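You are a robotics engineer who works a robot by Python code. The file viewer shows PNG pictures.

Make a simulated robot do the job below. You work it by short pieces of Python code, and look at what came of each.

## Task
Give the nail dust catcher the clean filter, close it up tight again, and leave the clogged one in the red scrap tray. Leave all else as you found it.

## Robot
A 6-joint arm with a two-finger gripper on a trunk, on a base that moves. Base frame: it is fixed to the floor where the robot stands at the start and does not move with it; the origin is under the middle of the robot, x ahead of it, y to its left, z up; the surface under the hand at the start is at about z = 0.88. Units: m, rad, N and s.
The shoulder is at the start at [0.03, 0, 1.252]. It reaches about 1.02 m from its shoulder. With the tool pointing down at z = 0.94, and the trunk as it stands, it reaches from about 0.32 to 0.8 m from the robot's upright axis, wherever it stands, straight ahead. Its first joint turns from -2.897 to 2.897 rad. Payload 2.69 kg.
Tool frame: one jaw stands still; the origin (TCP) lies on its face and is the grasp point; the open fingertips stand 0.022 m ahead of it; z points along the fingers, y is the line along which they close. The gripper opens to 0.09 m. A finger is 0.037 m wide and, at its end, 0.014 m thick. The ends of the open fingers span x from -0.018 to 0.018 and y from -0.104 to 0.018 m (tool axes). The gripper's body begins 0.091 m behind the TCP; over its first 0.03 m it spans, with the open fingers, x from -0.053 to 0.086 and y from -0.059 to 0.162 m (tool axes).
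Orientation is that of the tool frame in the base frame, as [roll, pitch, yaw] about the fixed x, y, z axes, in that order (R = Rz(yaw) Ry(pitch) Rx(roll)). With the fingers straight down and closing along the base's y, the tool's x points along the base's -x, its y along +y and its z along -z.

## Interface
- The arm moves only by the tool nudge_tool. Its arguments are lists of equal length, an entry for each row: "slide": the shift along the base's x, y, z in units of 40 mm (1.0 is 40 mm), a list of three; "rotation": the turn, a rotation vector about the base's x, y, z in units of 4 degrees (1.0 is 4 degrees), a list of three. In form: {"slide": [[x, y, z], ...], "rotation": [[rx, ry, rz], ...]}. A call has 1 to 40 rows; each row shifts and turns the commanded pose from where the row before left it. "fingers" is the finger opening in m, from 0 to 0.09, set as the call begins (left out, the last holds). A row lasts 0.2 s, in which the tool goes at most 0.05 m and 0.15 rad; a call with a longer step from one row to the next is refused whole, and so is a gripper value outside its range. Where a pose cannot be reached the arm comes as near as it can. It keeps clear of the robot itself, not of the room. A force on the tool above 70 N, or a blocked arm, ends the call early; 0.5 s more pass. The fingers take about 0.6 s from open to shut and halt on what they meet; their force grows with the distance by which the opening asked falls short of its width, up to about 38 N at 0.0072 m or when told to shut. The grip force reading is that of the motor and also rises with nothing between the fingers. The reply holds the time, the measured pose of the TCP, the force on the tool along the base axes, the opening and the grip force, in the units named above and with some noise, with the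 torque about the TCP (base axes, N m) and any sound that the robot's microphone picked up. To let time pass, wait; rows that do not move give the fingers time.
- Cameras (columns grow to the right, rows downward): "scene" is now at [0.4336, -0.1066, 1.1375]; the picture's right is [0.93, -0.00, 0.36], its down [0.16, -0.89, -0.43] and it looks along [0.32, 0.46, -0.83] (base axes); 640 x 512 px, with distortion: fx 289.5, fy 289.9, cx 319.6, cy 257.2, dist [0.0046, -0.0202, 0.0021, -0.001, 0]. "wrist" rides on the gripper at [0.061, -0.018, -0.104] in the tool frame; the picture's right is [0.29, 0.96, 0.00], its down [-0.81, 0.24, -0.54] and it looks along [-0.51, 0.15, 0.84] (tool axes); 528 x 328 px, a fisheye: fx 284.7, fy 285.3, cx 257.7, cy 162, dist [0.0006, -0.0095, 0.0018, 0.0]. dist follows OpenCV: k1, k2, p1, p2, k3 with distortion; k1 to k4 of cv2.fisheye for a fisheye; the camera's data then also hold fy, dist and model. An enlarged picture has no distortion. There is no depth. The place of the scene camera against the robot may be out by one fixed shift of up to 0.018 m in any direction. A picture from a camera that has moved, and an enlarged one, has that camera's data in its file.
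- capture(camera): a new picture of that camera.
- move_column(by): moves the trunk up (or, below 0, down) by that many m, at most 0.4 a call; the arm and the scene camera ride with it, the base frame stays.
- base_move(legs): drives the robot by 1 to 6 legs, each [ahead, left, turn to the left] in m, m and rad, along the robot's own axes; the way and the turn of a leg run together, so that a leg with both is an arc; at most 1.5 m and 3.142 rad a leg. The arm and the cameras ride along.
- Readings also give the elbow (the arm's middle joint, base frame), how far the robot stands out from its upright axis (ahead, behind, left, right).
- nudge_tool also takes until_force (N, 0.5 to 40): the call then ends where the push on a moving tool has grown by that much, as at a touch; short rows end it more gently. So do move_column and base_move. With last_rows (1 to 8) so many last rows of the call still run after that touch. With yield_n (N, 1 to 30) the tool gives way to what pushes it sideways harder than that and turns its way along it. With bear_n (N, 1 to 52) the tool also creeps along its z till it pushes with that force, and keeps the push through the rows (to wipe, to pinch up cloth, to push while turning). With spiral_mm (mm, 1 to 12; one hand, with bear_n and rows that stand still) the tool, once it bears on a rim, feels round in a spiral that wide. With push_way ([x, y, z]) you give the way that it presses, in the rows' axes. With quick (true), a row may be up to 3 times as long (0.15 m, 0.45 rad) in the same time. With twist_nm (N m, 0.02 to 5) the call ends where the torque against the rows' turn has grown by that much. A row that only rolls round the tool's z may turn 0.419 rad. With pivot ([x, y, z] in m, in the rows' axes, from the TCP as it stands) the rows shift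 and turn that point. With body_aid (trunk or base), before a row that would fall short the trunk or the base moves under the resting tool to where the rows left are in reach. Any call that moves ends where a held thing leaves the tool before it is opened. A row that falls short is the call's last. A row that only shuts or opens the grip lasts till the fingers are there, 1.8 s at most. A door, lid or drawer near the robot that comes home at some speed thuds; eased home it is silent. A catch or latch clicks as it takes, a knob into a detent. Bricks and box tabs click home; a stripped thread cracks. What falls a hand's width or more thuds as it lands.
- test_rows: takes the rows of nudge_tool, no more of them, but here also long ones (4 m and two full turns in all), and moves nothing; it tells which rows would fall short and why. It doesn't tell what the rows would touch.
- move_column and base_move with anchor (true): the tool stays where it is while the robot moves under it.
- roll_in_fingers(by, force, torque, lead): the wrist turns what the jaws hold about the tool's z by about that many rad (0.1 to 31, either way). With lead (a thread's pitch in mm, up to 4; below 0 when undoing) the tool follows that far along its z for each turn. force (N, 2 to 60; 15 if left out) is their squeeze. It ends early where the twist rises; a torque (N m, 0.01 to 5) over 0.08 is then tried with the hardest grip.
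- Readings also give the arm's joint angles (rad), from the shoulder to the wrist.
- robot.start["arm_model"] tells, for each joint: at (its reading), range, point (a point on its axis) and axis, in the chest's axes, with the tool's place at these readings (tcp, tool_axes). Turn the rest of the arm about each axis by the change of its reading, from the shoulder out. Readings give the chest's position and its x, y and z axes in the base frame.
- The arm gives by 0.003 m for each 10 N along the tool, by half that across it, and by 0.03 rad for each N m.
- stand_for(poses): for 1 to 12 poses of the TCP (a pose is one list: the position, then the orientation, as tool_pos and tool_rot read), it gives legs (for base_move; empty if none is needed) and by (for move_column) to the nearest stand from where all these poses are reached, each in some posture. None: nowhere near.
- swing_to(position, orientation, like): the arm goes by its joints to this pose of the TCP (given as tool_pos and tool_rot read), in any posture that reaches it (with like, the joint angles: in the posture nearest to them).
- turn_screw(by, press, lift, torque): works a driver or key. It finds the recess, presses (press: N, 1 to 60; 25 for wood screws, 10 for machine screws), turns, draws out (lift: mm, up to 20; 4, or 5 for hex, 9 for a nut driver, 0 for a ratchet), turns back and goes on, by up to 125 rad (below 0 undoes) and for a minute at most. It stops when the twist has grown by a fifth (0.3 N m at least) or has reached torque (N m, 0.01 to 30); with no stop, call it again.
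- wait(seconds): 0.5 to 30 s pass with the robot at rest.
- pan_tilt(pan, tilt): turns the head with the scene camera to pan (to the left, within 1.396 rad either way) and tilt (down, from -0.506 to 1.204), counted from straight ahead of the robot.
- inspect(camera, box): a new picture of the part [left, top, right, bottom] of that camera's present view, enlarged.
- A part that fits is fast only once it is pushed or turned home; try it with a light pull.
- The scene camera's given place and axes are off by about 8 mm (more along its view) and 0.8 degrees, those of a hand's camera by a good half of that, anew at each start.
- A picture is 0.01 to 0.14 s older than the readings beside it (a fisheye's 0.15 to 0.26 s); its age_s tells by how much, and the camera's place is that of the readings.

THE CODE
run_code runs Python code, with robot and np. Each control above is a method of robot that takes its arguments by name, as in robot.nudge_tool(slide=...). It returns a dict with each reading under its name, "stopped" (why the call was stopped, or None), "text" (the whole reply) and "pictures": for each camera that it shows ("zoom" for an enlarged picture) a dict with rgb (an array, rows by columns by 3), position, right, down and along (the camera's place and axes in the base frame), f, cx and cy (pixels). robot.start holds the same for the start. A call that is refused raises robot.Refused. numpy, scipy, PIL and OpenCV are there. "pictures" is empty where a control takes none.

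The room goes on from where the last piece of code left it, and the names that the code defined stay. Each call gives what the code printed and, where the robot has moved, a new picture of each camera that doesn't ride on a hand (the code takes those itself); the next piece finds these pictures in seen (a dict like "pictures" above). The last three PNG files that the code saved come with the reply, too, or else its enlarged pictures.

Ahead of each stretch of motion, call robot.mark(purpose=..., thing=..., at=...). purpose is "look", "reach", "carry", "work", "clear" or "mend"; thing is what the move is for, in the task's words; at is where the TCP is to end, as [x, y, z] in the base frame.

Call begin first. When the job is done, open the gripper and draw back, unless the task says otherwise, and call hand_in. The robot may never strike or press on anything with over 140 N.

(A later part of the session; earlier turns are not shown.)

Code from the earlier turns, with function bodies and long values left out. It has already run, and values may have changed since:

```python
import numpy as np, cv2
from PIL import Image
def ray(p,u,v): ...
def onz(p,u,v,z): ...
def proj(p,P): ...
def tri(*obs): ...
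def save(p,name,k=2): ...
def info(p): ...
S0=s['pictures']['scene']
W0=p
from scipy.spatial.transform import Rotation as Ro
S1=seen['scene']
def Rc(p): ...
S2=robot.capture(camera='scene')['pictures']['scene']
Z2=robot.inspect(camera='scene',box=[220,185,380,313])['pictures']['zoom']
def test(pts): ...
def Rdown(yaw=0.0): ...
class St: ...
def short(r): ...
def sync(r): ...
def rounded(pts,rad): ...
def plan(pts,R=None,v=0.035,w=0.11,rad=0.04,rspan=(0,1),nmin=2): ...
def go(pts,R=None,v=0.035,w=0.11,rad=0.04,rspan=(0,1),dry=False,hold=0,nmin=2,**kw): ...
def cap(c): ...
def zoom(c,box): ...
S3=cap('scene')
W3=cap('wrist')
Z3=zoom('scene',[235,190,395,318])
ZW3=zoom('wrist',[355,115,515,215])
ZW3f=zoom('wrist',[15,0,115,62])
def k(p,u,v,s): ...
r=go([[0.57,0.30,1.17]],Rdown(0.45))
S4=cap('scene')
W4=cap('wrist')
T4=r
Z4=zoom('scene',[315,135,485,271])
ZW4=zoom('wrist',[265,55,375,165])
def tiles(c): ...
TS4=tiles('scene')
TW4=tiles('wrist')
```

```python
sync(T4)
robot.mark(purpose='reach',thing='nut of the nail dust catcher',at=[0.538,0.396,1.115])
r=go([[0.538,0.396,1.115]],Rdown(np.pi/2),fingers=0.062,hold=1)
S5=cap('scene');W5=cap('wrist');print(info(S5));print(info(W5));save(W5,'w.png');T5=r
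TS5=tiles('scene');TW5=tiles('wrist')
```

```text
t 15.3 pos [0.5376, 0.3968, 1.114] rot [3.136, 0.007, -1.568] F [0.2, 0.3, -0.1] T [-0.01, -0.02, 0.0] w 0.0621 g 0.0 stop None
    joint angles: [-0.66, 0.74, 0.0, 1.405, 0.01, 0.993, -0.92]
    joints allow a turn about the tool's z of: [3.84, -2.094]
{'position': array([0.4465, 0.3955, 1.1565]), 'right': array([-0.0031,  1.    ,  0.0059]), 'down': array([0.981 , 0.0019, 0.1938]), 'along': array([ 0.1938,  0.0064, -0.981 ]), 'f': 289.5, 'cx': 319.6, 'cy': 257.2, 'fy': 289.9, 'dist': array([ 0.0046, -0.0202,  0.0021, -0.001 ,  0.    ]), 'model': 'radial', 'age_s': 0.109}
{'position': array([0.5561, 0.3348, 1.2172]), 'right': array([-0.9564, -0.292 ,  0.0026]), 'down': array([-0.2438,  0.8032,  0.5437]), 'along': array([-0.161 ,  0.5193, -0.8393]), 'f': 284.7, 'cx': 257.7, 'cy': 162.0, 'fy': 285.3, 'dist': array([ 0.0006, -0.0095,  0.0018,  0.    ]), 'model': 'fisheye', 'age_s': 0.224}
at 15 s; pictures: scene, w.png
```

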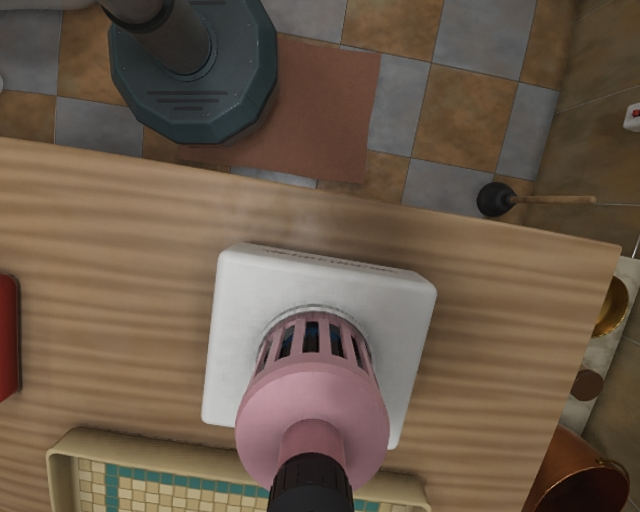

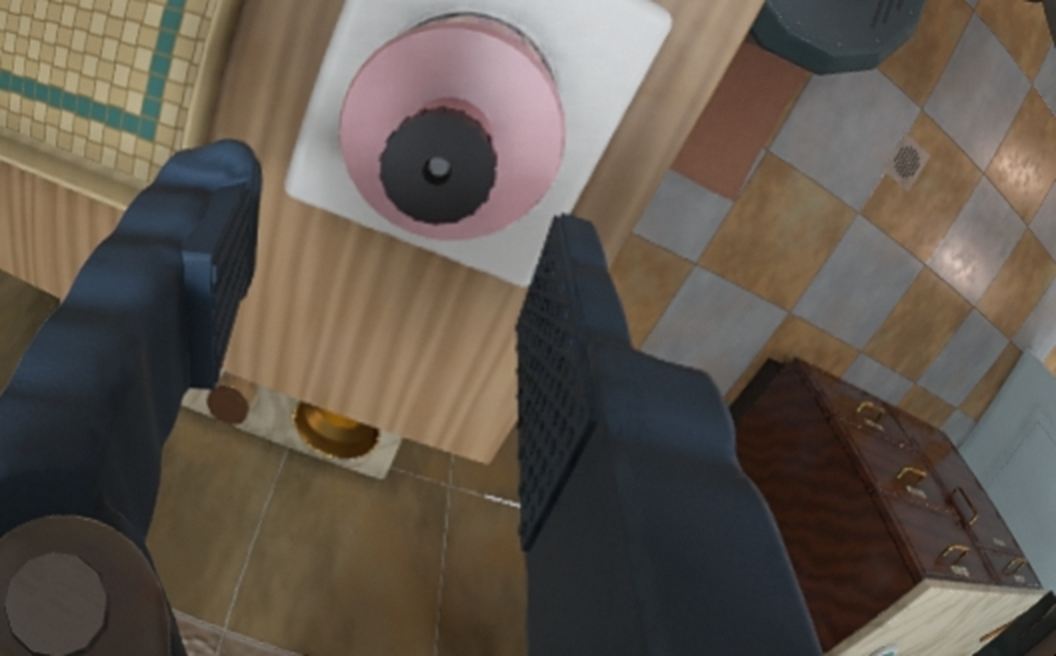

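```python
ZL=zoom('scene',[245,200,415,336]);save(ZL,'l.png',1.5)
robot.mark(purpose='look',thing='nut of the nail dust catcher',at=[0.538,0.396,1.115])
r=robot.pan_tilt(pan=0.0,tilt=0.36);short(r);T6=r
S6=cap('scene');TS6=tiles('scene')
Z6=zoom('scene',[190,250,430,490]);save(Z6,'z.png',2)
ZW5=zoom('wrist',[160,0,295,135]);save(ZW5,'zw.png',2)
print(info(S6))
```

```text
t 16.4 pos [0.538, 0.3966, 1.1141] rot [3.136, 0.009, -1.57] F [0.3, -0.7, -0.5] T [0.02, 0.03, 0.04] w 0.0621 g 0.0 stop None
    joint angles: [-0.66, 0.74, 0.0, 1.405, 0.01, 0.993, -0.918]
{'position': array([0.4662, 0.3954, 1.1578]), 'right': array([-0.0019,  1.    ,  0.0066]), 'down': array([ 0.9374, -0.0005,  0.3483]), 'along': array([ 0.3483,  0.0068, -0.9374]), 'f': 289.5, 'cx': 319.6, 'cy': 257.2, 'fy': 289.9, 'dist': array([ 0.0046, -0.0202,  0.0021, -0.001 ,  0.    ]), 'model': 'radial', 'age_s': 0.091}
at 16 s; pictures: scene, l.png, z.png, zw.png
```

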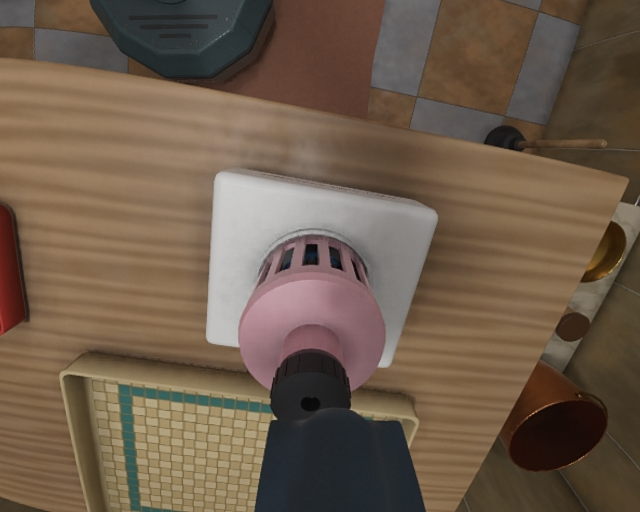

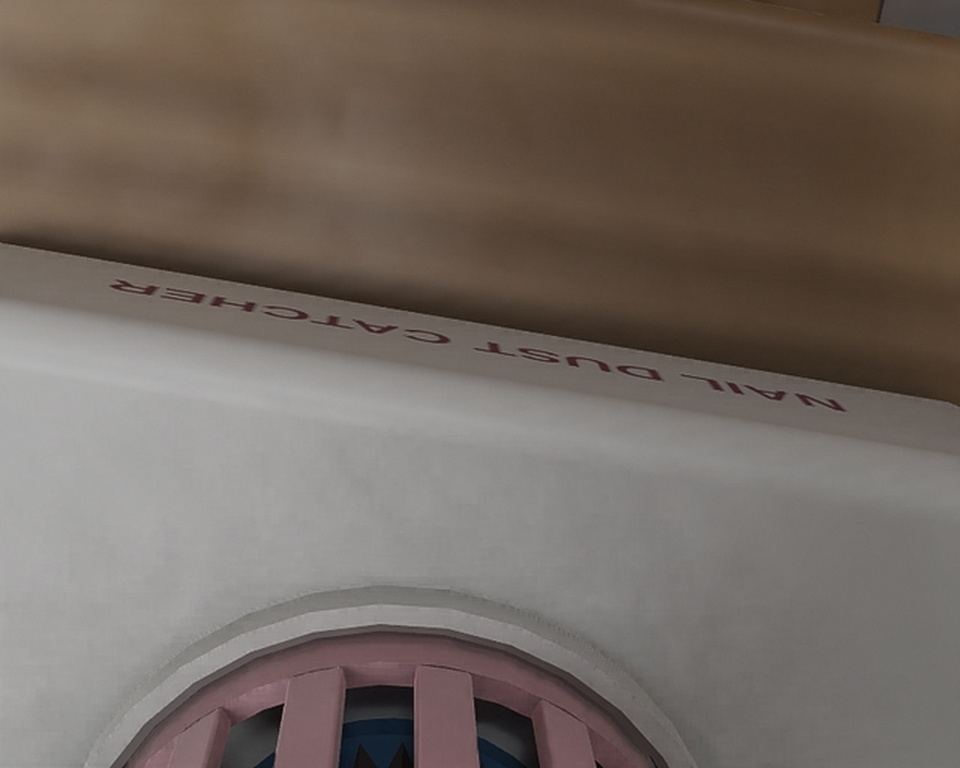

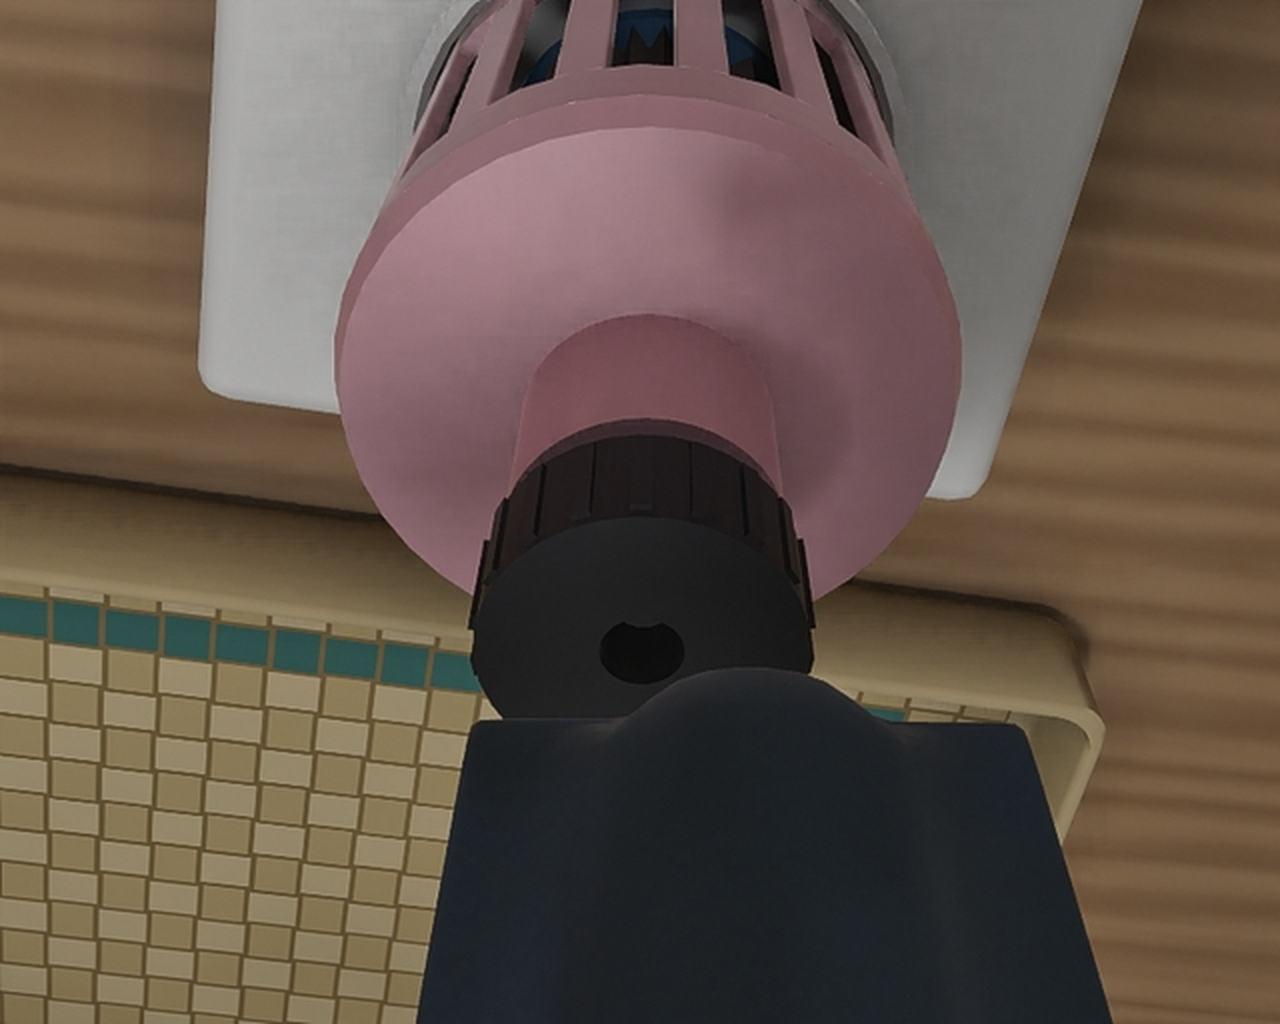

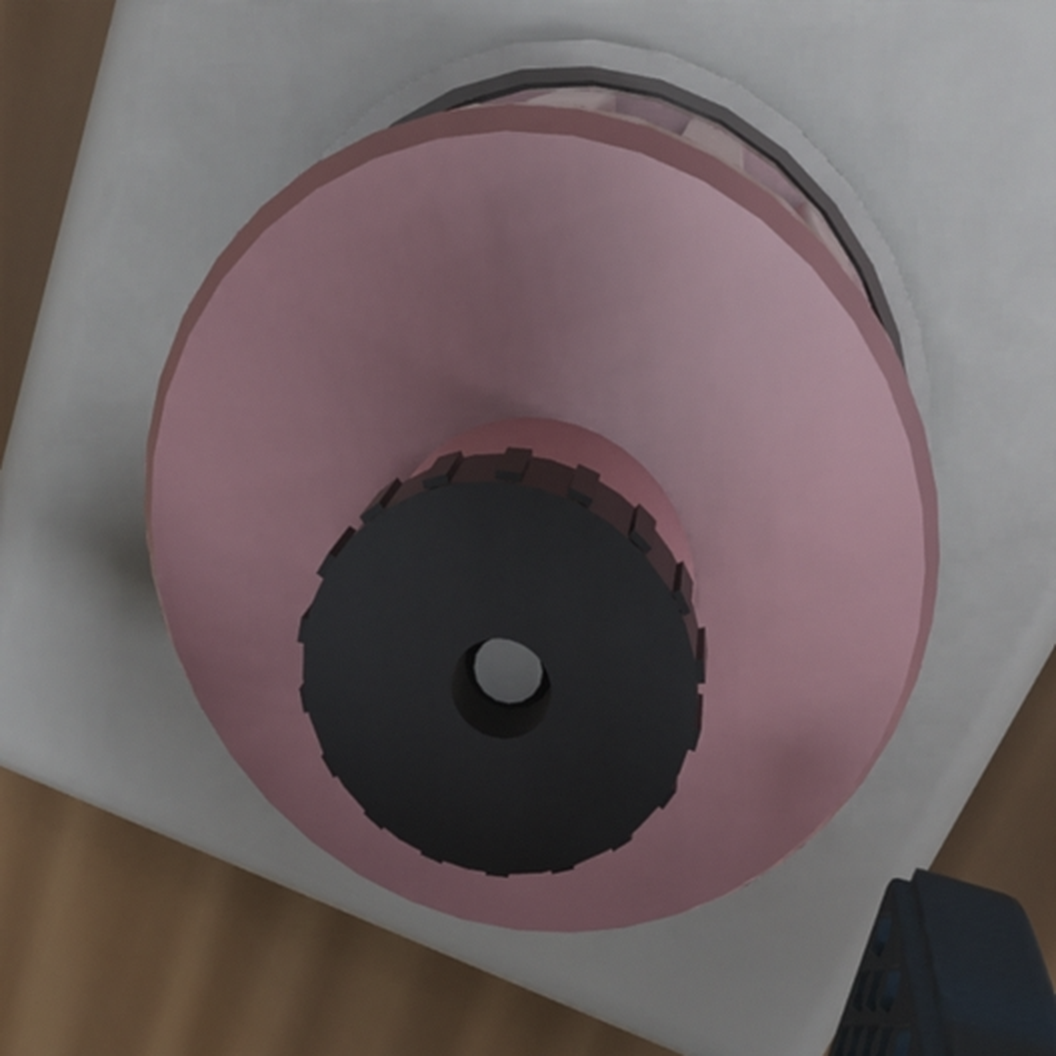

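```python
from scipy.optimize import least_squares
def tag(cam,stop,*ps):
    for p in ps: p['cam']=cam;p['stop']=stop
tag('s',0,S0,S1,S2,Z2);tag('w',0,W0);tag('s',3,S3,Z3);tag('w',3,W3,ZW3,ZW3f);tag('s',4,S4,Z4,*TS4);tag('w',4,W4,ZW4,*TW4)
tag('s',5,S5,ZL,S6,Z6,*TS5,*TS6);tag('w',5,W5,ZW5,*TW5)
OB={
'nut':[k(Z3,576,173,1.5),k(ZW3,616,670,2),k(Z4,600,426,1.5),k(ZW4,614,871,2),k(ZW5,502,688,2),k(Z6,642,652,2)],
'stud':[k(Z4,580,425,1.5),k(ZW5,508,670,2)],
'tc':[(S3,260,132),k(ZW3,1016,395,2),k(W4,874,327,2),k(W5,490,464,2),(S5,622,246),(S6,629,177)],
'A':[(S4,392,419),k(W4,243,139,2),(S5,105,463),(S6,118,384),(S0,447,194),(S3,432,495),k(W0,845,574,2)],
'B':[(S4,564,227),k(W4,498,396,2),(S3,429,257),(S0,438,86),k(W3,783,451,2),k(W0,944,591,2)],
'C':[k(W4,328,501,2),k(W5,153,143,2),(S3,561,293),(S0,526,135)],
'D':[(S4,527,509),k(W3,443,512,2),(S0,563,246)],
'filt':[k(Z2,582,398,1.5),k(ZW3f,471,568,2)],
'm1':[(S0,268,448),(S1,518,451),(S2,204,130),k(W0,711,331,2),k(ZW3f,1021,448,2)],
'm2':[(S2,184,329),k(W0,497,240,2),k(ZW3f,365,131,2)],
'm3':[(S2,327,324),k(W0,421,402,2),k(ZW3f,420,680,2)],
'm4':[(S2,349,169),(S0,413,466),k(ZW3f,971,903,2)],
'drain':[(S4,78,87),k(W5,907,161,2)],
}
CAL=np.zeros(15);DP={}
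def corr(p,c=None,dp=None):
    c=CAL if c is None else c
    R=Ro.from_matrix(Rc(p)).as_matrix();o=np.array(p['position'])
    d=c[:6] if p['cam']=='w' else c[6:12]
    o=o+R@d[:3]+(c[12:15] if p['cam']=='s' else 0);R=R@Ro.from_rotvec(d[3:]).as_matrix()
    if dp is not None:
        o=o+dp[:3];R=Ro.from_rotvec(dp[3:]).as_matrix()@R
    q=dict(p);q.update(position=o,right=R[:,0],down=R[:,1],along=R[:,2]);return q
def camdir(p,u,v):
    o,d=ray(p,u,v);d=np.linalg.solve(Rc(p),d);return d/np.linalg.norm(d)
def BA(OB,shift_sd=0.01,sp=0.0005,sr=0.0015,verbose=True,pxsd=0.8):
    names=list(OB);views={};obs=[]
    for i,n in enumerate(names):
        for p,u,v in OB[n]:
            key=(p['cam'],tuple(np.round(p['position'],2)))
            key=(p['cam'],p['stop'],tuple(np.round(p['along'],1)))
            vi=views.setdefault(key,len(views))
            obs.append((i,vi,p['cam']=='s',Ro.from_matrix(Rc(p)).as_matrix(),np.array(p['position']),camdir(p,u,v),max(pxsd/p['f'],0.0006)))
    I,V,Sx,R,O,D,SD=[np.array(x) for x in zip(*obs)]
    X0=np.array([tri(*[(corr(p),u,v) for p,u,v in OB[n]])[0] for n in names]);nv=len(views)
    pr=np.r_[[.005]*3,[.009]*3,[.008]*3,[.014]*3,[shift_sd]*3,np.tile([sp]*3+[sr]*3,nv)]
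    def res(x,raw=False):
        c=x[:15];dp=x[15:15+6*nv].reshape(-1,6);X=x[15+6*nv:].reshape(-1,3)
        t=np.where(Sx[:,None],c[6:9],c[:3]);dR=np.where(Sx[:,None,None],Ro.from_rotvec(c[9:12]).as_matrix(),Ro.from_rotvec(c[3:6]).as_matrix())
        o=O+np.einsum('nij,nj->ni',R,t)+Sx[:,None]*c[12:15]+dp[V,:3]
        RR=Ro.from_rotvec(dp[:,3:]).as_matrix()[V]@R@dR
        e=X[I]-o;e/=np.linalg.norm(e,axis=1)[:,None]
        e=(e-np.einsum('nij,nj->ni',RR,D))/SD[:,None]
        if raw: return np.linalg.norm(e,axis=1)
        return np.r_[e.ravel(),x[:15+6*nv]/pr]
    sol=least_squares(res,np.r_[CAL,np.zeros(6*nv),X0.ravel()],loss='soft_l1',f_scale=2,x_scale=0.001)
    x=sol.x;cov=np.linalg.inv(sol.jac.T@sol.jac);sd=np.sqrt(np.diag(cov));e=res(x,True)
    X=x[15+6*nv:].reshape(-1,3);XS=sd[15+6*nv:].reshape(-1,3)
    print('cost',sol.cost,'cal',x[:15],'\nsd',sd[:15])
    if verbose:
        for i,n in enumerate(names):
            if not n.startswith('_'): print(n,X[i],XS[i],np.round(e[I==i],1))
        for key,vi in views.items(): print(key[:2],x[15+6*vi:21+6*vi])
    return x[:15],dict(zip(names,X)),{key:x[15+6*vi:21+6*vi] for key,vi in views.items()}
CAL,X,DP=BA(OB)
```

```text
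cost 502.0643657804028 cal [-0.0036  0.0038  0.0048  0.0095  0.0059  0.012   0.0011  0.0049  0.016
  0.0021 -0.0061 -0.004  -0.0142 -0.0019  0.0055] 
sd [0.001  0.0028 0.0043 0.0033 0.0025 0.002  0.0014 0.0008 0.0011 0.003
 0.003  0.0023 0.0012 0.0009 0.0052]
nut [0.5653 0.3913 1.0541] [0.0009 0.001  0.0053] [0.5 0.1 0.2 0.8 0.5 0.3]
stud [0.5654 0.3912 1.0485] [0.0009 0.001  0.0053] [0.2 0.2]
tc [0.4791 0.6742 0.8886] [0.0013 0.0055 0.007 ] [1.8 0.7 0.8 1.3 0.9 1. ]
A [0.711  0.1687 0.8916] [0.0016 0.0014 0.0053] [2.6 0.7 1.1 1.2 2.  1.2 4.7]
B [0.7675 0.4627 0.8841] [0.0022 0.0017 0.0057] [1.  1.9 1.3 0.4 1.2 1.5]
C [0.9994 0.4246 0.8817] [0.0057 0.0034 0.0067] [  2.2 137.2   2.4   1.3]
D [0.9412 0.1284 0.8922] [0.0033 0.0018 0.0056] [1.6 1.  1.9]
filt [ 0.528  -0.2062  0.9637] [0.0012 0.001  0.0053] [0.  0.2]
m1 [ 0.4784 -0.1289  0.8916] [0.0011 0.001  0.0052] [0.5 0.2 0.9 0.6 0.5]
m2 [ 0.4587 -0.2659  0.8937] [0.0012 0.0011 0.0053] [0.9 0.6 0.8]
m3 [ 0.576  -0.2832  0.8921] [0.0016 0.0013 0.0053] [0.6 0.3 0.6]
m4 [ 0.596  -0.1453  0.8918] [0.0014 0.0012 0.0053] [0.9 0.3 0.8]
drain [-1035.9971   -24.1589 -1184.0275] [243500.4604   5760.2653 278431.9665] [0.2 0.2]
('s', 3) [ 0.0004  0.0001 -0.0002 -0.0003  0.0003  0.0002]
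('w', 3) [ 0.0001  0.0002 -0.0001  0.0015 -0.0003  0.001 ]
('s', 4) [-0.0003  0.0002 -0.     -0.0003  0.0013 -0.0004]
('w', 4) [-0.0004 -0.0005 -0.0005 -0.0001  0.0012  0.0014]
('w', 5) [ 0.      0.0002  0.0004 -0.0003 -0.0025 -0.0018]
('s', 5) [0.     0.     0.0002 0.0009 0.0003 0.0008]
('s', 5) [ 0.     -0.0001 -0.0001 -0.      0.0002 -0.001 ]
('s', 0) [ 0.0002  0.0001  0.0002  0.0004 -0.001  -0.0007]
('w', 0) [ 0.0002  0.      0.0001  0.0004 -0.0008 -0.0009]
('s', 0) [-0.0004 -0.0003 -0.     -0.0009  0.0007  0.0005]
('s', 0) [-0.     -0.0001  0.     -0.0001 -0.     -0.0001]
at 16 s; pictures: none, as the robot has not moved
```

```python
OB['B'].append(OB['C'].pop(1));OB.pop('drain')
CAL,X,DP=BA(OB)
def pose(r): return np.array(r['tool_pos']),Ro.from_euler('xyz',r['tool_rot'])
def intool(p,r):
    o,R=pose(r);q=dict(p);Ri=R.inv()
    q.update(position=Ri.apply(p['position']-o),right=Ri.apply(p['right']),down=Ri.apply(p['down']),along=Ri.apply(p['along']));return q
a=intool(corr(Z6),T6);b=intool(corr(ZW4),T4);c=intool(corr(W4),T4)
print(a['position'],b['position'])
for z in (0.018,0.022): print(onz(*k(a,470,720,2),z),onz(*k(a,1022,725,2),z),onz(*k(a,755,667,2),z),onz(*k(b,110,560,2),z),onz(*k(b,140,546,2),z),onz(*k(c,517,322,2),z))
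ZF=zoom('wrist',[210,100,390,280]);tag('w',5,ZF);save(ZF,'f.png',2)
```

```text
cost 50.24995907448876 cal [-0.0045  0.0028  0.0044  0.0041  0.008   0.0132 -0.001   0.006   0.0161
  0.0061 -0.0009 -0.0053 -0.0127 -0.0015  0.0064] 
sd [0.001  0.0028 0.0042 0.0031 0.0027 0.002  0.0013 0.0008 0.0011 0.0029
 0.0028 0.0023 0.0012 0.0009 0.0051]
nut [0.5656 0.3904 1.0564] [0.0009 0.0009 0.0051] [0.5 0.4 0.  0.7 0.6 0.1]
stud [0.5656 0.3903 1.0509] [0.0009 0.0009 0.0052] [0.1 0.1]
tc [0.48   0.6723 0.8923] [0.0012 0.0058 0.0071] [2.2 0.7 0.7 1.8 0.9 0.8]
A [0.7119 0.1699 0.8926] [0.0015 0.0014 0.0052] [2.4 0.7 0.8 0.9 1.5 1.5 4.7]
B [0.768  0.4644 0.8866] [0.0021 0.0018 0.0056] [1.4 2.5 0.3 1.  1.3 1.4 6. ]
C [0.9935 0.4192 0.893 ] [0.0051 0.0027 0.0062] [0.5 0.7 0.4]
D [0.9427 0.1295 0.8942] [0.0033 0.0019 0.0055] [1.1 1.4 1.6]
filt [ 0.5288 -0.2062  0.9631] [0.0012 0.001  0.0052] [0.1 0.3]
m1 [ 0.4793 -0.1286  0.8912] [0.001  0.001  0.0051] [0.3 0.1 0.5 0.5 0.2]
m2 [ 0.4599 -0.2661  0.8922] [0.0012 0.0011 0.0052] [0.6 0.5 0.7]
m3 [ 0.5774 -0.2832  0.8913] [0.0015 0.0013 0.0052] [0.3 0.1 0.2]
m4 [ 0.5969 -0.1447  0.8922] [0.0014 0.0011 0.0052] [0.8 0.3 0.7]
('s', 3) [ 0.0004  0.0001 -0.0001 -0.0002  0.0002  0.    ]
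('w', 3) [ 0.0002  0.0002  0.0001  0.0013 -0.0004  0.0012]
('s', 4) [-0.0002  0.      0.     -0.0004  0.001  -0.0002]
('w', 4) [-0.0004 -0.0004 -0.0003  0.      0.0004  0.0012]
('w', 5) [ 0.      0.0002  0.0001 -0.0006 -0.0011 -0.002 ]
('s', 5) [-0.      0.0001  0.      0.0009  0.0003  0.0007]
('s', 5) [ 0.0001 -0.0001 -0.     -0.0001 -0.0001 -0.001 ]
('s', 0) [ 0.0001  0.0001  0.0002  0.0005 -0.0011 -0.0004]
('w', 0) [ 0.0002 -0.      0.     -0.0001 -0.0004 -0.0008]
('s', 0) [-0.0003 -0.0002 -0.0001 -0.0006  0.0006  0.0004]
('s', 0) [-0.      0.     -0.      0.      0.0001  0.    ]
[ 0.0032  0.0734 -0.0367] [ 0.0545 -0.02   -0.1017]
[0.0157 0.0091 0.018 ] [-0.0173  0.0091  0.018 ] [-0.0012  0.0135  0.018 ] [0.0128 0.0033 0.018 ] [0.014  0.0046 0.018 ] [-0.0162  0.0028  0.018 ]
[0.0167 0.0044 0.022 ] [-0.0188  0.0044  0.022 ] [-0.0015  0.0091  0.022 ] [0.0114 0.0041 0.022 ] [0.0126 0.0054 0.022 ] [-0.0186  0.0036  0.022 ]
at 16 s; pictures: f.png
```

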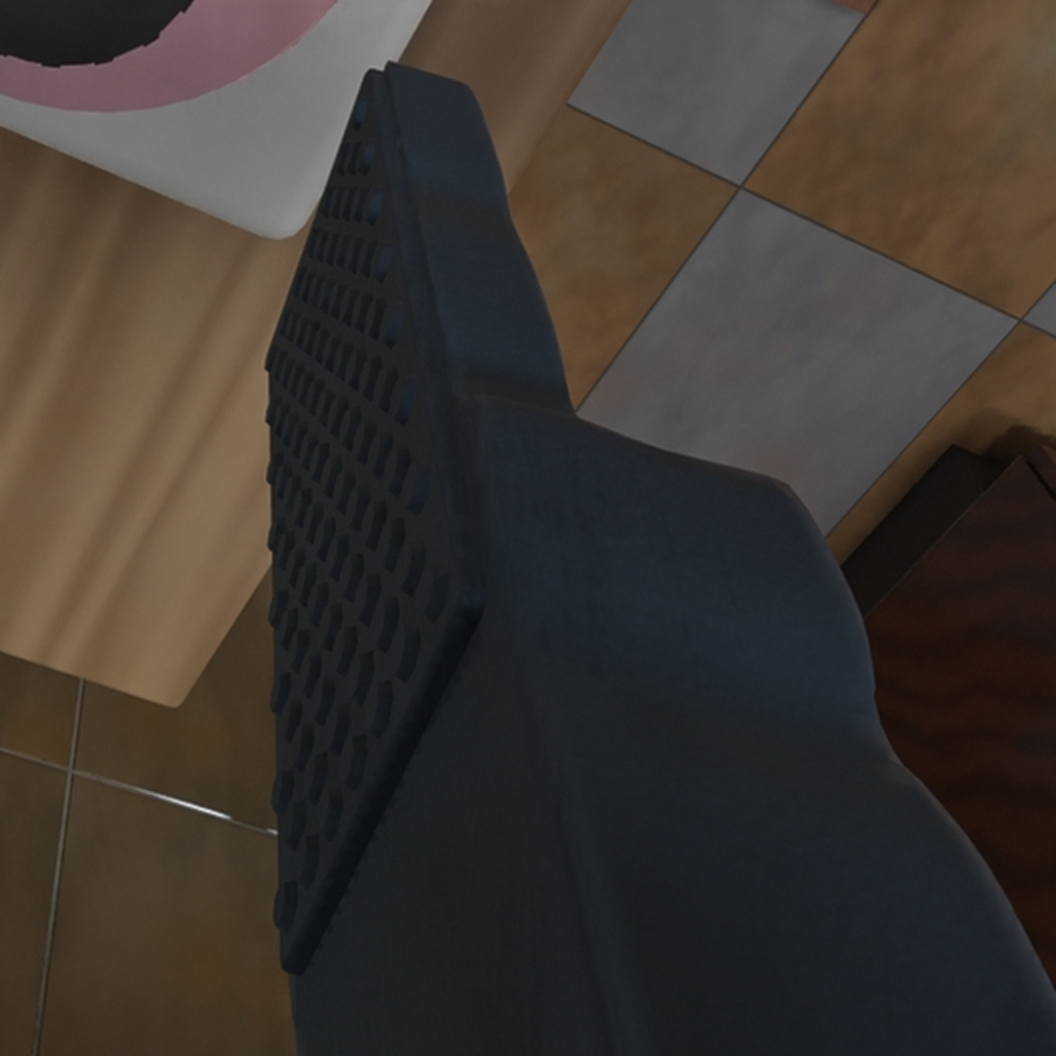

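```python
d=intool(corr(ZF),T6)
print(tri(k(a,470,720,2),k(d,470,85,2)))
for y in (0.001,0.002,0.003):
    out=[]
    for uv in [(367,70),(266,362),(462,592),(283,968)]:
        o,dd=ray(*k(d,*uv,2));out.append(o+dd*(y-o[1])/dd[1])
    print(np.array(out))
# profile: intersect rays with the vertical plane through the axis and camera
def prof(p,u,v,c,r):
    o,dd=ray(p,u,v);oo=o[:2]-c[:2];A=dd[:2]@dd[:2];B=2*oo@dd[:2];C=oo@oo-r*r
    t=(-B-np.sqrt(B*B-4*A*C))/(2*A);return (o+t*dd)[2]
N=X['nut'];z6=corr(Z6)
for uv in [(645,516),(474,650),(812,655)]: print('nut r',np.linalg.norm(onz(*k(z6,*uv,2),N[2])[:2]-N[:2]))
zw=corr(ZW5)
for uv in [(303,670),(700,690),(530,873),(497,877),(298,638),(453,688),(551,688)]: print('nut r',np.linalg.norm(onz(*k(zw,*uv,2),N[2])[:2]-N[:2]))
def silr(p,u,v,c):
    o,dd=ray(p,u,v);n=np.array([-dd[1],dd[0]]);n/=np.linalg.norm(n);t=(c[:2]-o[:2])@dd[:2]/(dd[:2]@dd[:2]);return (o[:2]-c[:2])@n,(o+t*dd)[2]
print('neck',silr(*k(z6,518,440,2),N),silr(*k(z6,777,440,2),N))
print('cover',silr(*k(z6,342,305,2),N),silr(*k(z6,955,305,2),N))
print('nut bottom',prof(*k(z6,647,419,2),N,0.0188),prof(*k(z6,647,433,2),N,0.0192),'neck foot',prof(*k(z6,648,313,2),N,0.017))
```

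```text
(array([0.0153, 0.011 , 0.0163]), [3.60774867391928e-05, 3.607748673918233e-05])
[[ 0.0162  0.001   0.0104]
 [-0.0123  0.001   0.0099]
 [ 0.0156  0.001  -0.0514]
 [-0.0121  0.001  -0.0516]]
[[ 0.0144  0.002   0.0156]
 [-0.0155  0.002   0.0151]
 [ 0.0138  0.002  -0.0491]
 [-0.0152  0.002  -0.0493]]
[[ 0.0126  0.003   0.0207]
 [-0.0186  0.003   0.0202]
 [ 0.0119  0.003  -0.0468]
 [-0.0184  0.003  -0.047 ]]
nut r 0.01692288951639449
nut r 0.017078588040346433
nut r 0.016854369644153114
nut r 0.016614068328448982
nut r 0.01736269600404992
nut r 0.016809101949287468
nut r 0.017161471296055195
nut r 0.01715857287550835
nut r 0.003879555184446846
nut r 0.004540094114192365
neck (np.float64(-0.016273283472393586), np.float64(1.027886587937075)) (np.float64(0.015705665518936787), np.float64(1.0265008008299537))
cover (np.float64(-0.04162996500923697), np.float64(1.0220032039891696)) (np.float64(0.04129779079768098), np.float64(1.0180611174446748))
nut bottom 1.0443558583036907 1.0471160787338551 neck foot 1.0217315540949163
at 16 s; pictures: none, as the robot has not moved
```

```python
DZ=-0.0057
def C(p):
    q=corr(p);q['position']=q['position']+np.array([0,0,DZ]);return q
AX=np.array([0.5656,0.3904]);NUT_TOP=1.0507
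print(prof(*k(C(Z6),647,419,2),AX,0.0168),prof(*k(C(Z6),648,313,2),AX,0.016))
stopn=[6]
def look(sbox=None,wbox=None,full=False):
    stopn[0]+=1;out=[]
    if sbox is not None:
        z=zoom('scene',sbox);tag('s',stopn[0],z);save(z,'z.png',1.5);out.append(z)
    if wbox is not None:
        z=zoom('wrist',wbox);tag('w',stopn[0],z);save(z,'zw.png',1.5);out.append(z)
    if full:
        z=cap('wrist');tag('w',stopn[0],z);save(z,'w.png',2);out.append(z)
    return out
R90=Rdown(np.pi/2)
sync(T6)
tgt=[AX[0]-0.0205,AX[1],NUT_TOP+0.022-0.0115]
robot.mark(purpose='reach',thing='nut of the nail dust catcher',at=tgt)
r=go([[AX[0]-0.022,AX[1],1.085],tgt],R90,v=0.015,fingers=0.044,hold=1);T7=r
Z7,ZW7=look([190,270,470,494],[150,80,330,260])
```

```text
1.0360231353261167 1.0144525382528207
t 18.0 pos [0.5463, 0.3895, 1.0597] rot [-3.141, -0.003, -1.568] F [0.4, -0.1, -1.2] T [0.01, 0.02, -0.03] w 0.0441 g 0.1 stop None
    joint angles: [-0.649, 0.817, 0.0, 1.417, -0.005, 0.906, -0.922]
    joints allow a turn about the tool's z of: [3.84, -2.094]
at 18 s; pictures: scene, z.png, zw.png
```

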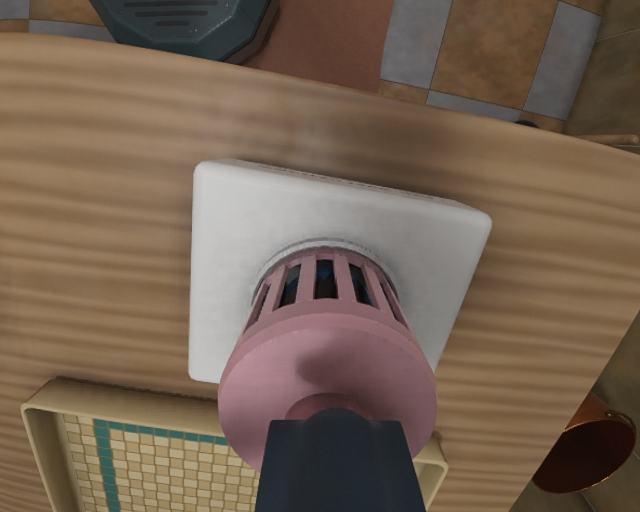

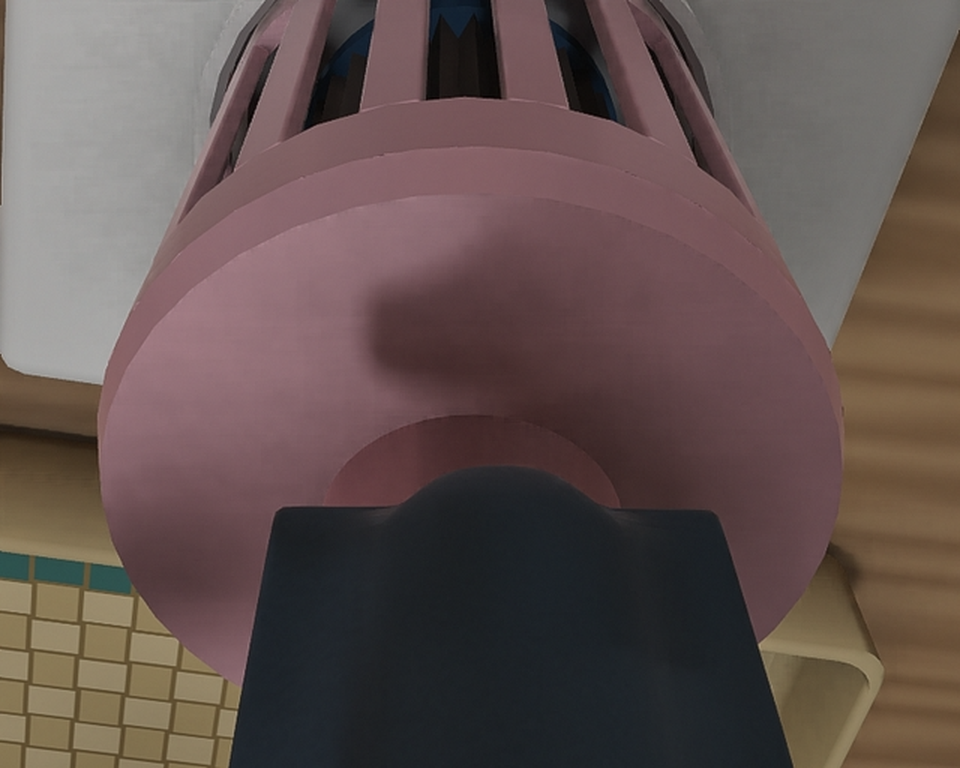

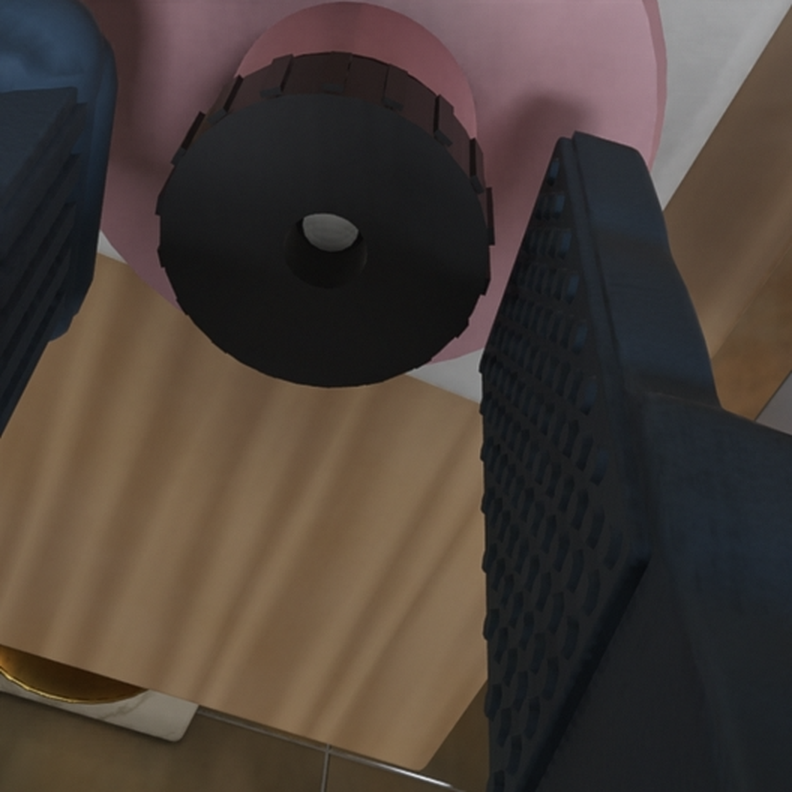

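```python
w=C(ZW7)
P=onz(*k(w,327,250,1.5),NUT_TOP);print(P)
o,R=pose(T7);print(R.inv().apply(P-o))
print([np.linalg.norm(onz(*k(w,*uv,1.5),NUT_TOP)-P) for uv in [(161,240),(490,255),(330,387),(335,94)]])
s7=C(Z7)
print(silr(*k(s7,103,385,1.5),AX),silr(*k(s7,840,385,1.5),AX))
ZW7b,W7=look(None,[60,40,320,300],True)
```

```text
[0.5645 0.3894 1.0507]
[ 0.0002 -0.0182  0.009 ]
[np.float64(0.016495501352324325), np.float64(0.01640737448898345), np.float64(0.016494469124401882), np.float64(0.016262354927440496)]
(np.float64(-0.04155920556841435), np.float64(1.0128901448208212)) (np.float64(0.04106270809260735), np.float64(1.0138589030045406))
at 18 s; pictures: zw.png, w.png
```

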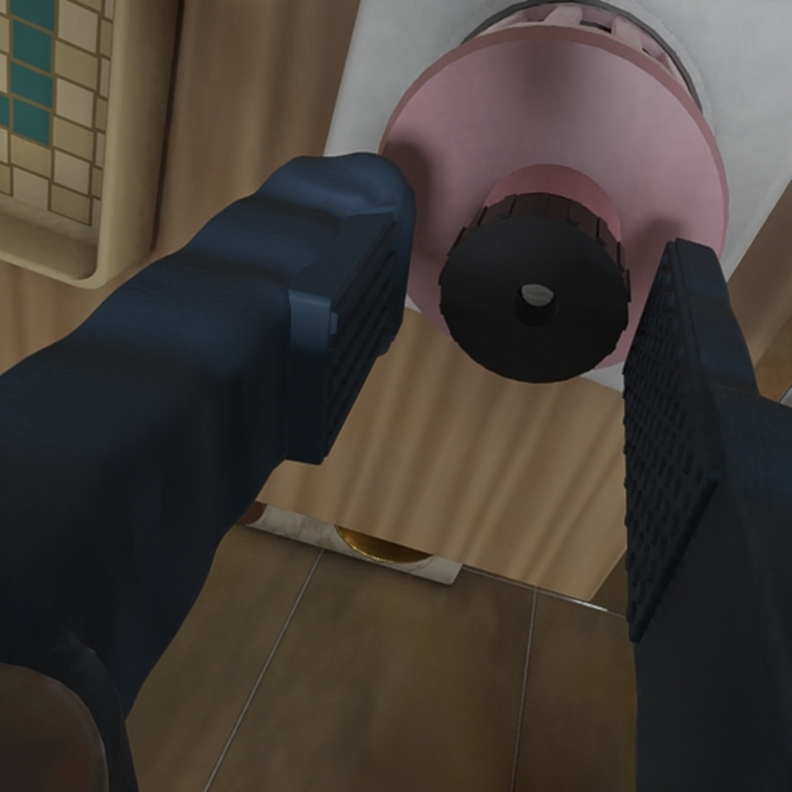

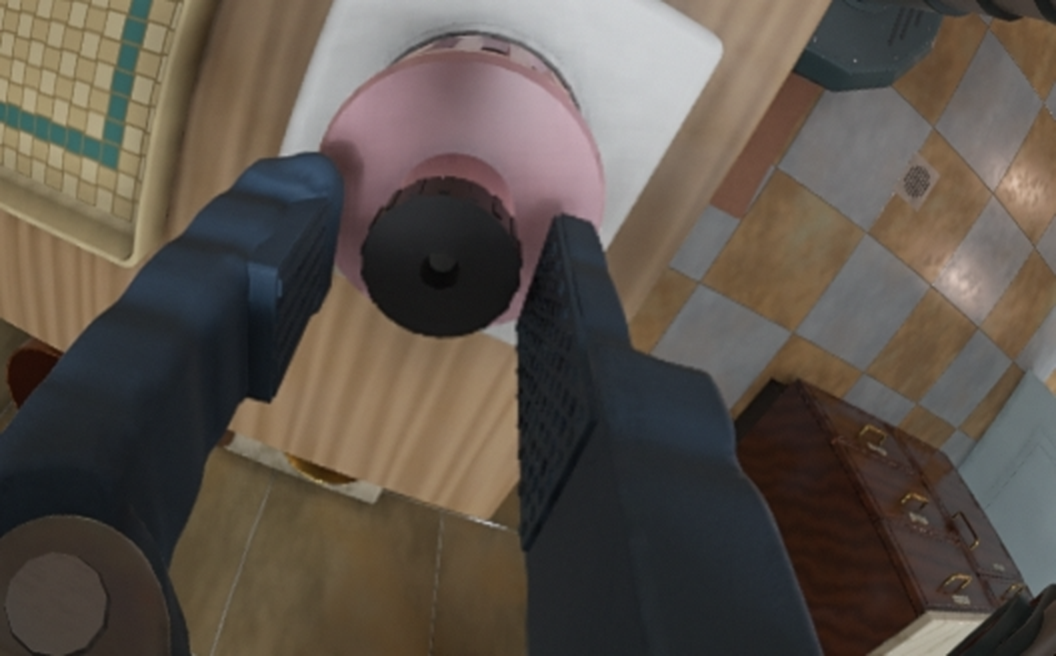

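```python
wb=intool(C(ZW7b),T7)
for A_,B_ in [((392,212),(385,352)),((332,297),(323,461))]:
    o1,d1=ray(*k(wb,*A_,1.5));o2,d2=ray(*k(wb,*B_,1.5))
    for hw in (0.012,0.015,0.018):
        print(hw,o1+d1*(hw-o1[0])/d1[0],o2+d2*(-hw-o2[0])/d2[0])
# edge fit of the nut's outline
from scipy.ndimage import map_coordinates, gaussian_filter
def circ(c,r,n=72,a0=0,a1=2*np.pi):
    t=np.linspace(a0,a1,n,endpoint=False);return np.array(c)+r*np.stack([np.cos(t),np.sin(t),0*t],1)
def overlay(p,circs,name,s=2,gain=1.0):
    im=np.clip(cv2.resize(p['rgb'],None,fx=s,fy=s,interpolation=cv2.INTER_CUBIC).astype(float)*gain,0,255).astype(np.uint8)
    for P in circs:
        for u,v in proj(p,P):
            if abs(u)<3000 and abs(v)<3000: cv2.circle(im,(int(round((u+.5)*s-.5)),int(round((v+.5)*s-.5))),1,(0,255,0),-1)
    if name: Image.fromarray(im).save(name)
    return im
OB['nut'].append(k(ZW7,327,250,1.5))
CAL,X,DP=BA(OB)
AX=X['nut'][:2];NUT_TOP=X['nut'][2]+DZ
cs=[circ([*AX,NUT_TOP],0.0168),circ([*AX,NUT_TOP],0.0042,24),circ([*AX,NUT_TOP-0.0145],0.0168),circ([*AX,1.0145],0.016),circ([*AX,1.0145],0.0395)]
overlay(C(ZW7),cs,'a.png',2,1.8);overlay(C(Z6),cs,'b.png',2,1.8);overlay(C(ZW5),cs,'c.png',2,1.8);
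```

```text
0.012 [ 0.012  -0.0433  0.005 ] [-0.012  -0.0412  0.002 ]
0.015 [ 0.015  -0.0416 -0.0021] [-0.015  -0.0422  0.0064]
0.018 [ 0.018  -0.0399 -0.0092] [-0.018  -0.0432  0.0108]
0.012 [ 0.012  -0.0421 -0.0244] [-0.012  -0.0412 -0.0266]
0.015 [ 0.015  -0.0405 -0.0294] [-0.015  -0.0422 -0.0235]
0.018 [ 0.018  -0.0389 -0.0345] [-0.018  -0.0431 -0.0204]
cost 51.82545602301859 cal [-0.0051  0.0028  0.0041  0.0049  0.0085  0.0135 -0.0007  0.006   0.0159
  0.006  -0.0016 -0.005  -0.0129 -0.0021  0.0063] 
sd [0.001  0.0027 0.0042 0.003  0.0027 0.002  0.0013 0.0008 0.0011 0.0029
 0.0028 0.0023 0.0012 0.0008 0.005 ]
nut [0.5657 0.3901 1.0562] [0.0008 0.0009 0.0051] [0.5 0.4 0.1 0.7 0.5 0.1 0.3]
stud [0.5657 0.39   1.0506] [0.0008 0.0009 0.0052] [0.2 0.2]
tc [0.4798 0.6714 0.8927] [0.0012 0.0057 0.007 ] [2.2 0.6 0.6 1.7 1.  0.8]
A [0.7117 0.1693 0.8927] [0.0015 0.0013 0.0051] [2.5 0.7 0.8 0.9 1.6 1.5 4.7]
B [0.7678 0.4638 0.8866] [0.0021 0.0017 0.0056] [1.4 2.5 0.3 1.  1.3 1.4 5.9]
C [0.9934 0.4186 0.8928] [0.005  0.0027 0.0062] [0.5 0.8 0.4]
D [0.9426 0.1289 0.894 ] [0.0033 0.0018 0.0054] [1.1 1.4 1.6]
filt [ 0.5287 -0.2068  0.9634] [0.0011 0.0009 0.0051] [0.1 0.3]
m1 [ 0.4791 -0.1292  0.8916] [0.001  0.0009 0.0051] [0.3 0.1 0.6 0.5 0.3]
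m2 [ 0.4597 -0.2667  0.8925] [0.0011 0.0011 0.0052] [0.7 0.5 0.7]
m3 [ 0.5772 -0.2838  0.8915] [0.0015 0.0013 0.0052] [0.3 0.1 0.2]
m4 [ 0.5967 -0.1453  0.8925] [0.0013 0.0011 0.0052] [0.8 0.3 0.8]
('s', 3) [ 0.0004  0.0001 -0.0001 -0.0002  0.0002 -0.    ]
('w', 3) [ 0.0002  0.0002  0.0001  0.001  -0.0005  0.0012]
('s', 4) [-0.0002  0.0001  0.     -0.0004  0.0011 -0.0002]
('w', 4) [-0.0005 -0.0004 -0.0003 -0.      0.0005  0.0013]
('w', 5) [-0.0004 -0.0001  0.     -0.001  -0.0004 -0.0017]
('s', 5) [-0.      0.0001  0.      0.0008  0.0002  0.0007]
('w', 7) [ 0.0004  0.0003  0.0002  0.0004 -0.0004 -0.0002]
('s', 5) [ 0.0001 -0.0001 -0.     -0.0001 -0.0001 -0.001 ]
('s', 0) [ 0.0001  0.0001  0.0002  0.0006 -0.0011 -0.0004]
('w', 0) [ 0.0002 -0.      0.     -0.     -0.0004 -0.0008]
('s', 0) [-0.0003 -0.0002 -0.0001 -0.0007  0.0007  0.0004]
('s', 0) [-0.      0.     -0.      0.      0.0001  0.    ]
at 18 s; pictures: a.png, b.png, c.png
```

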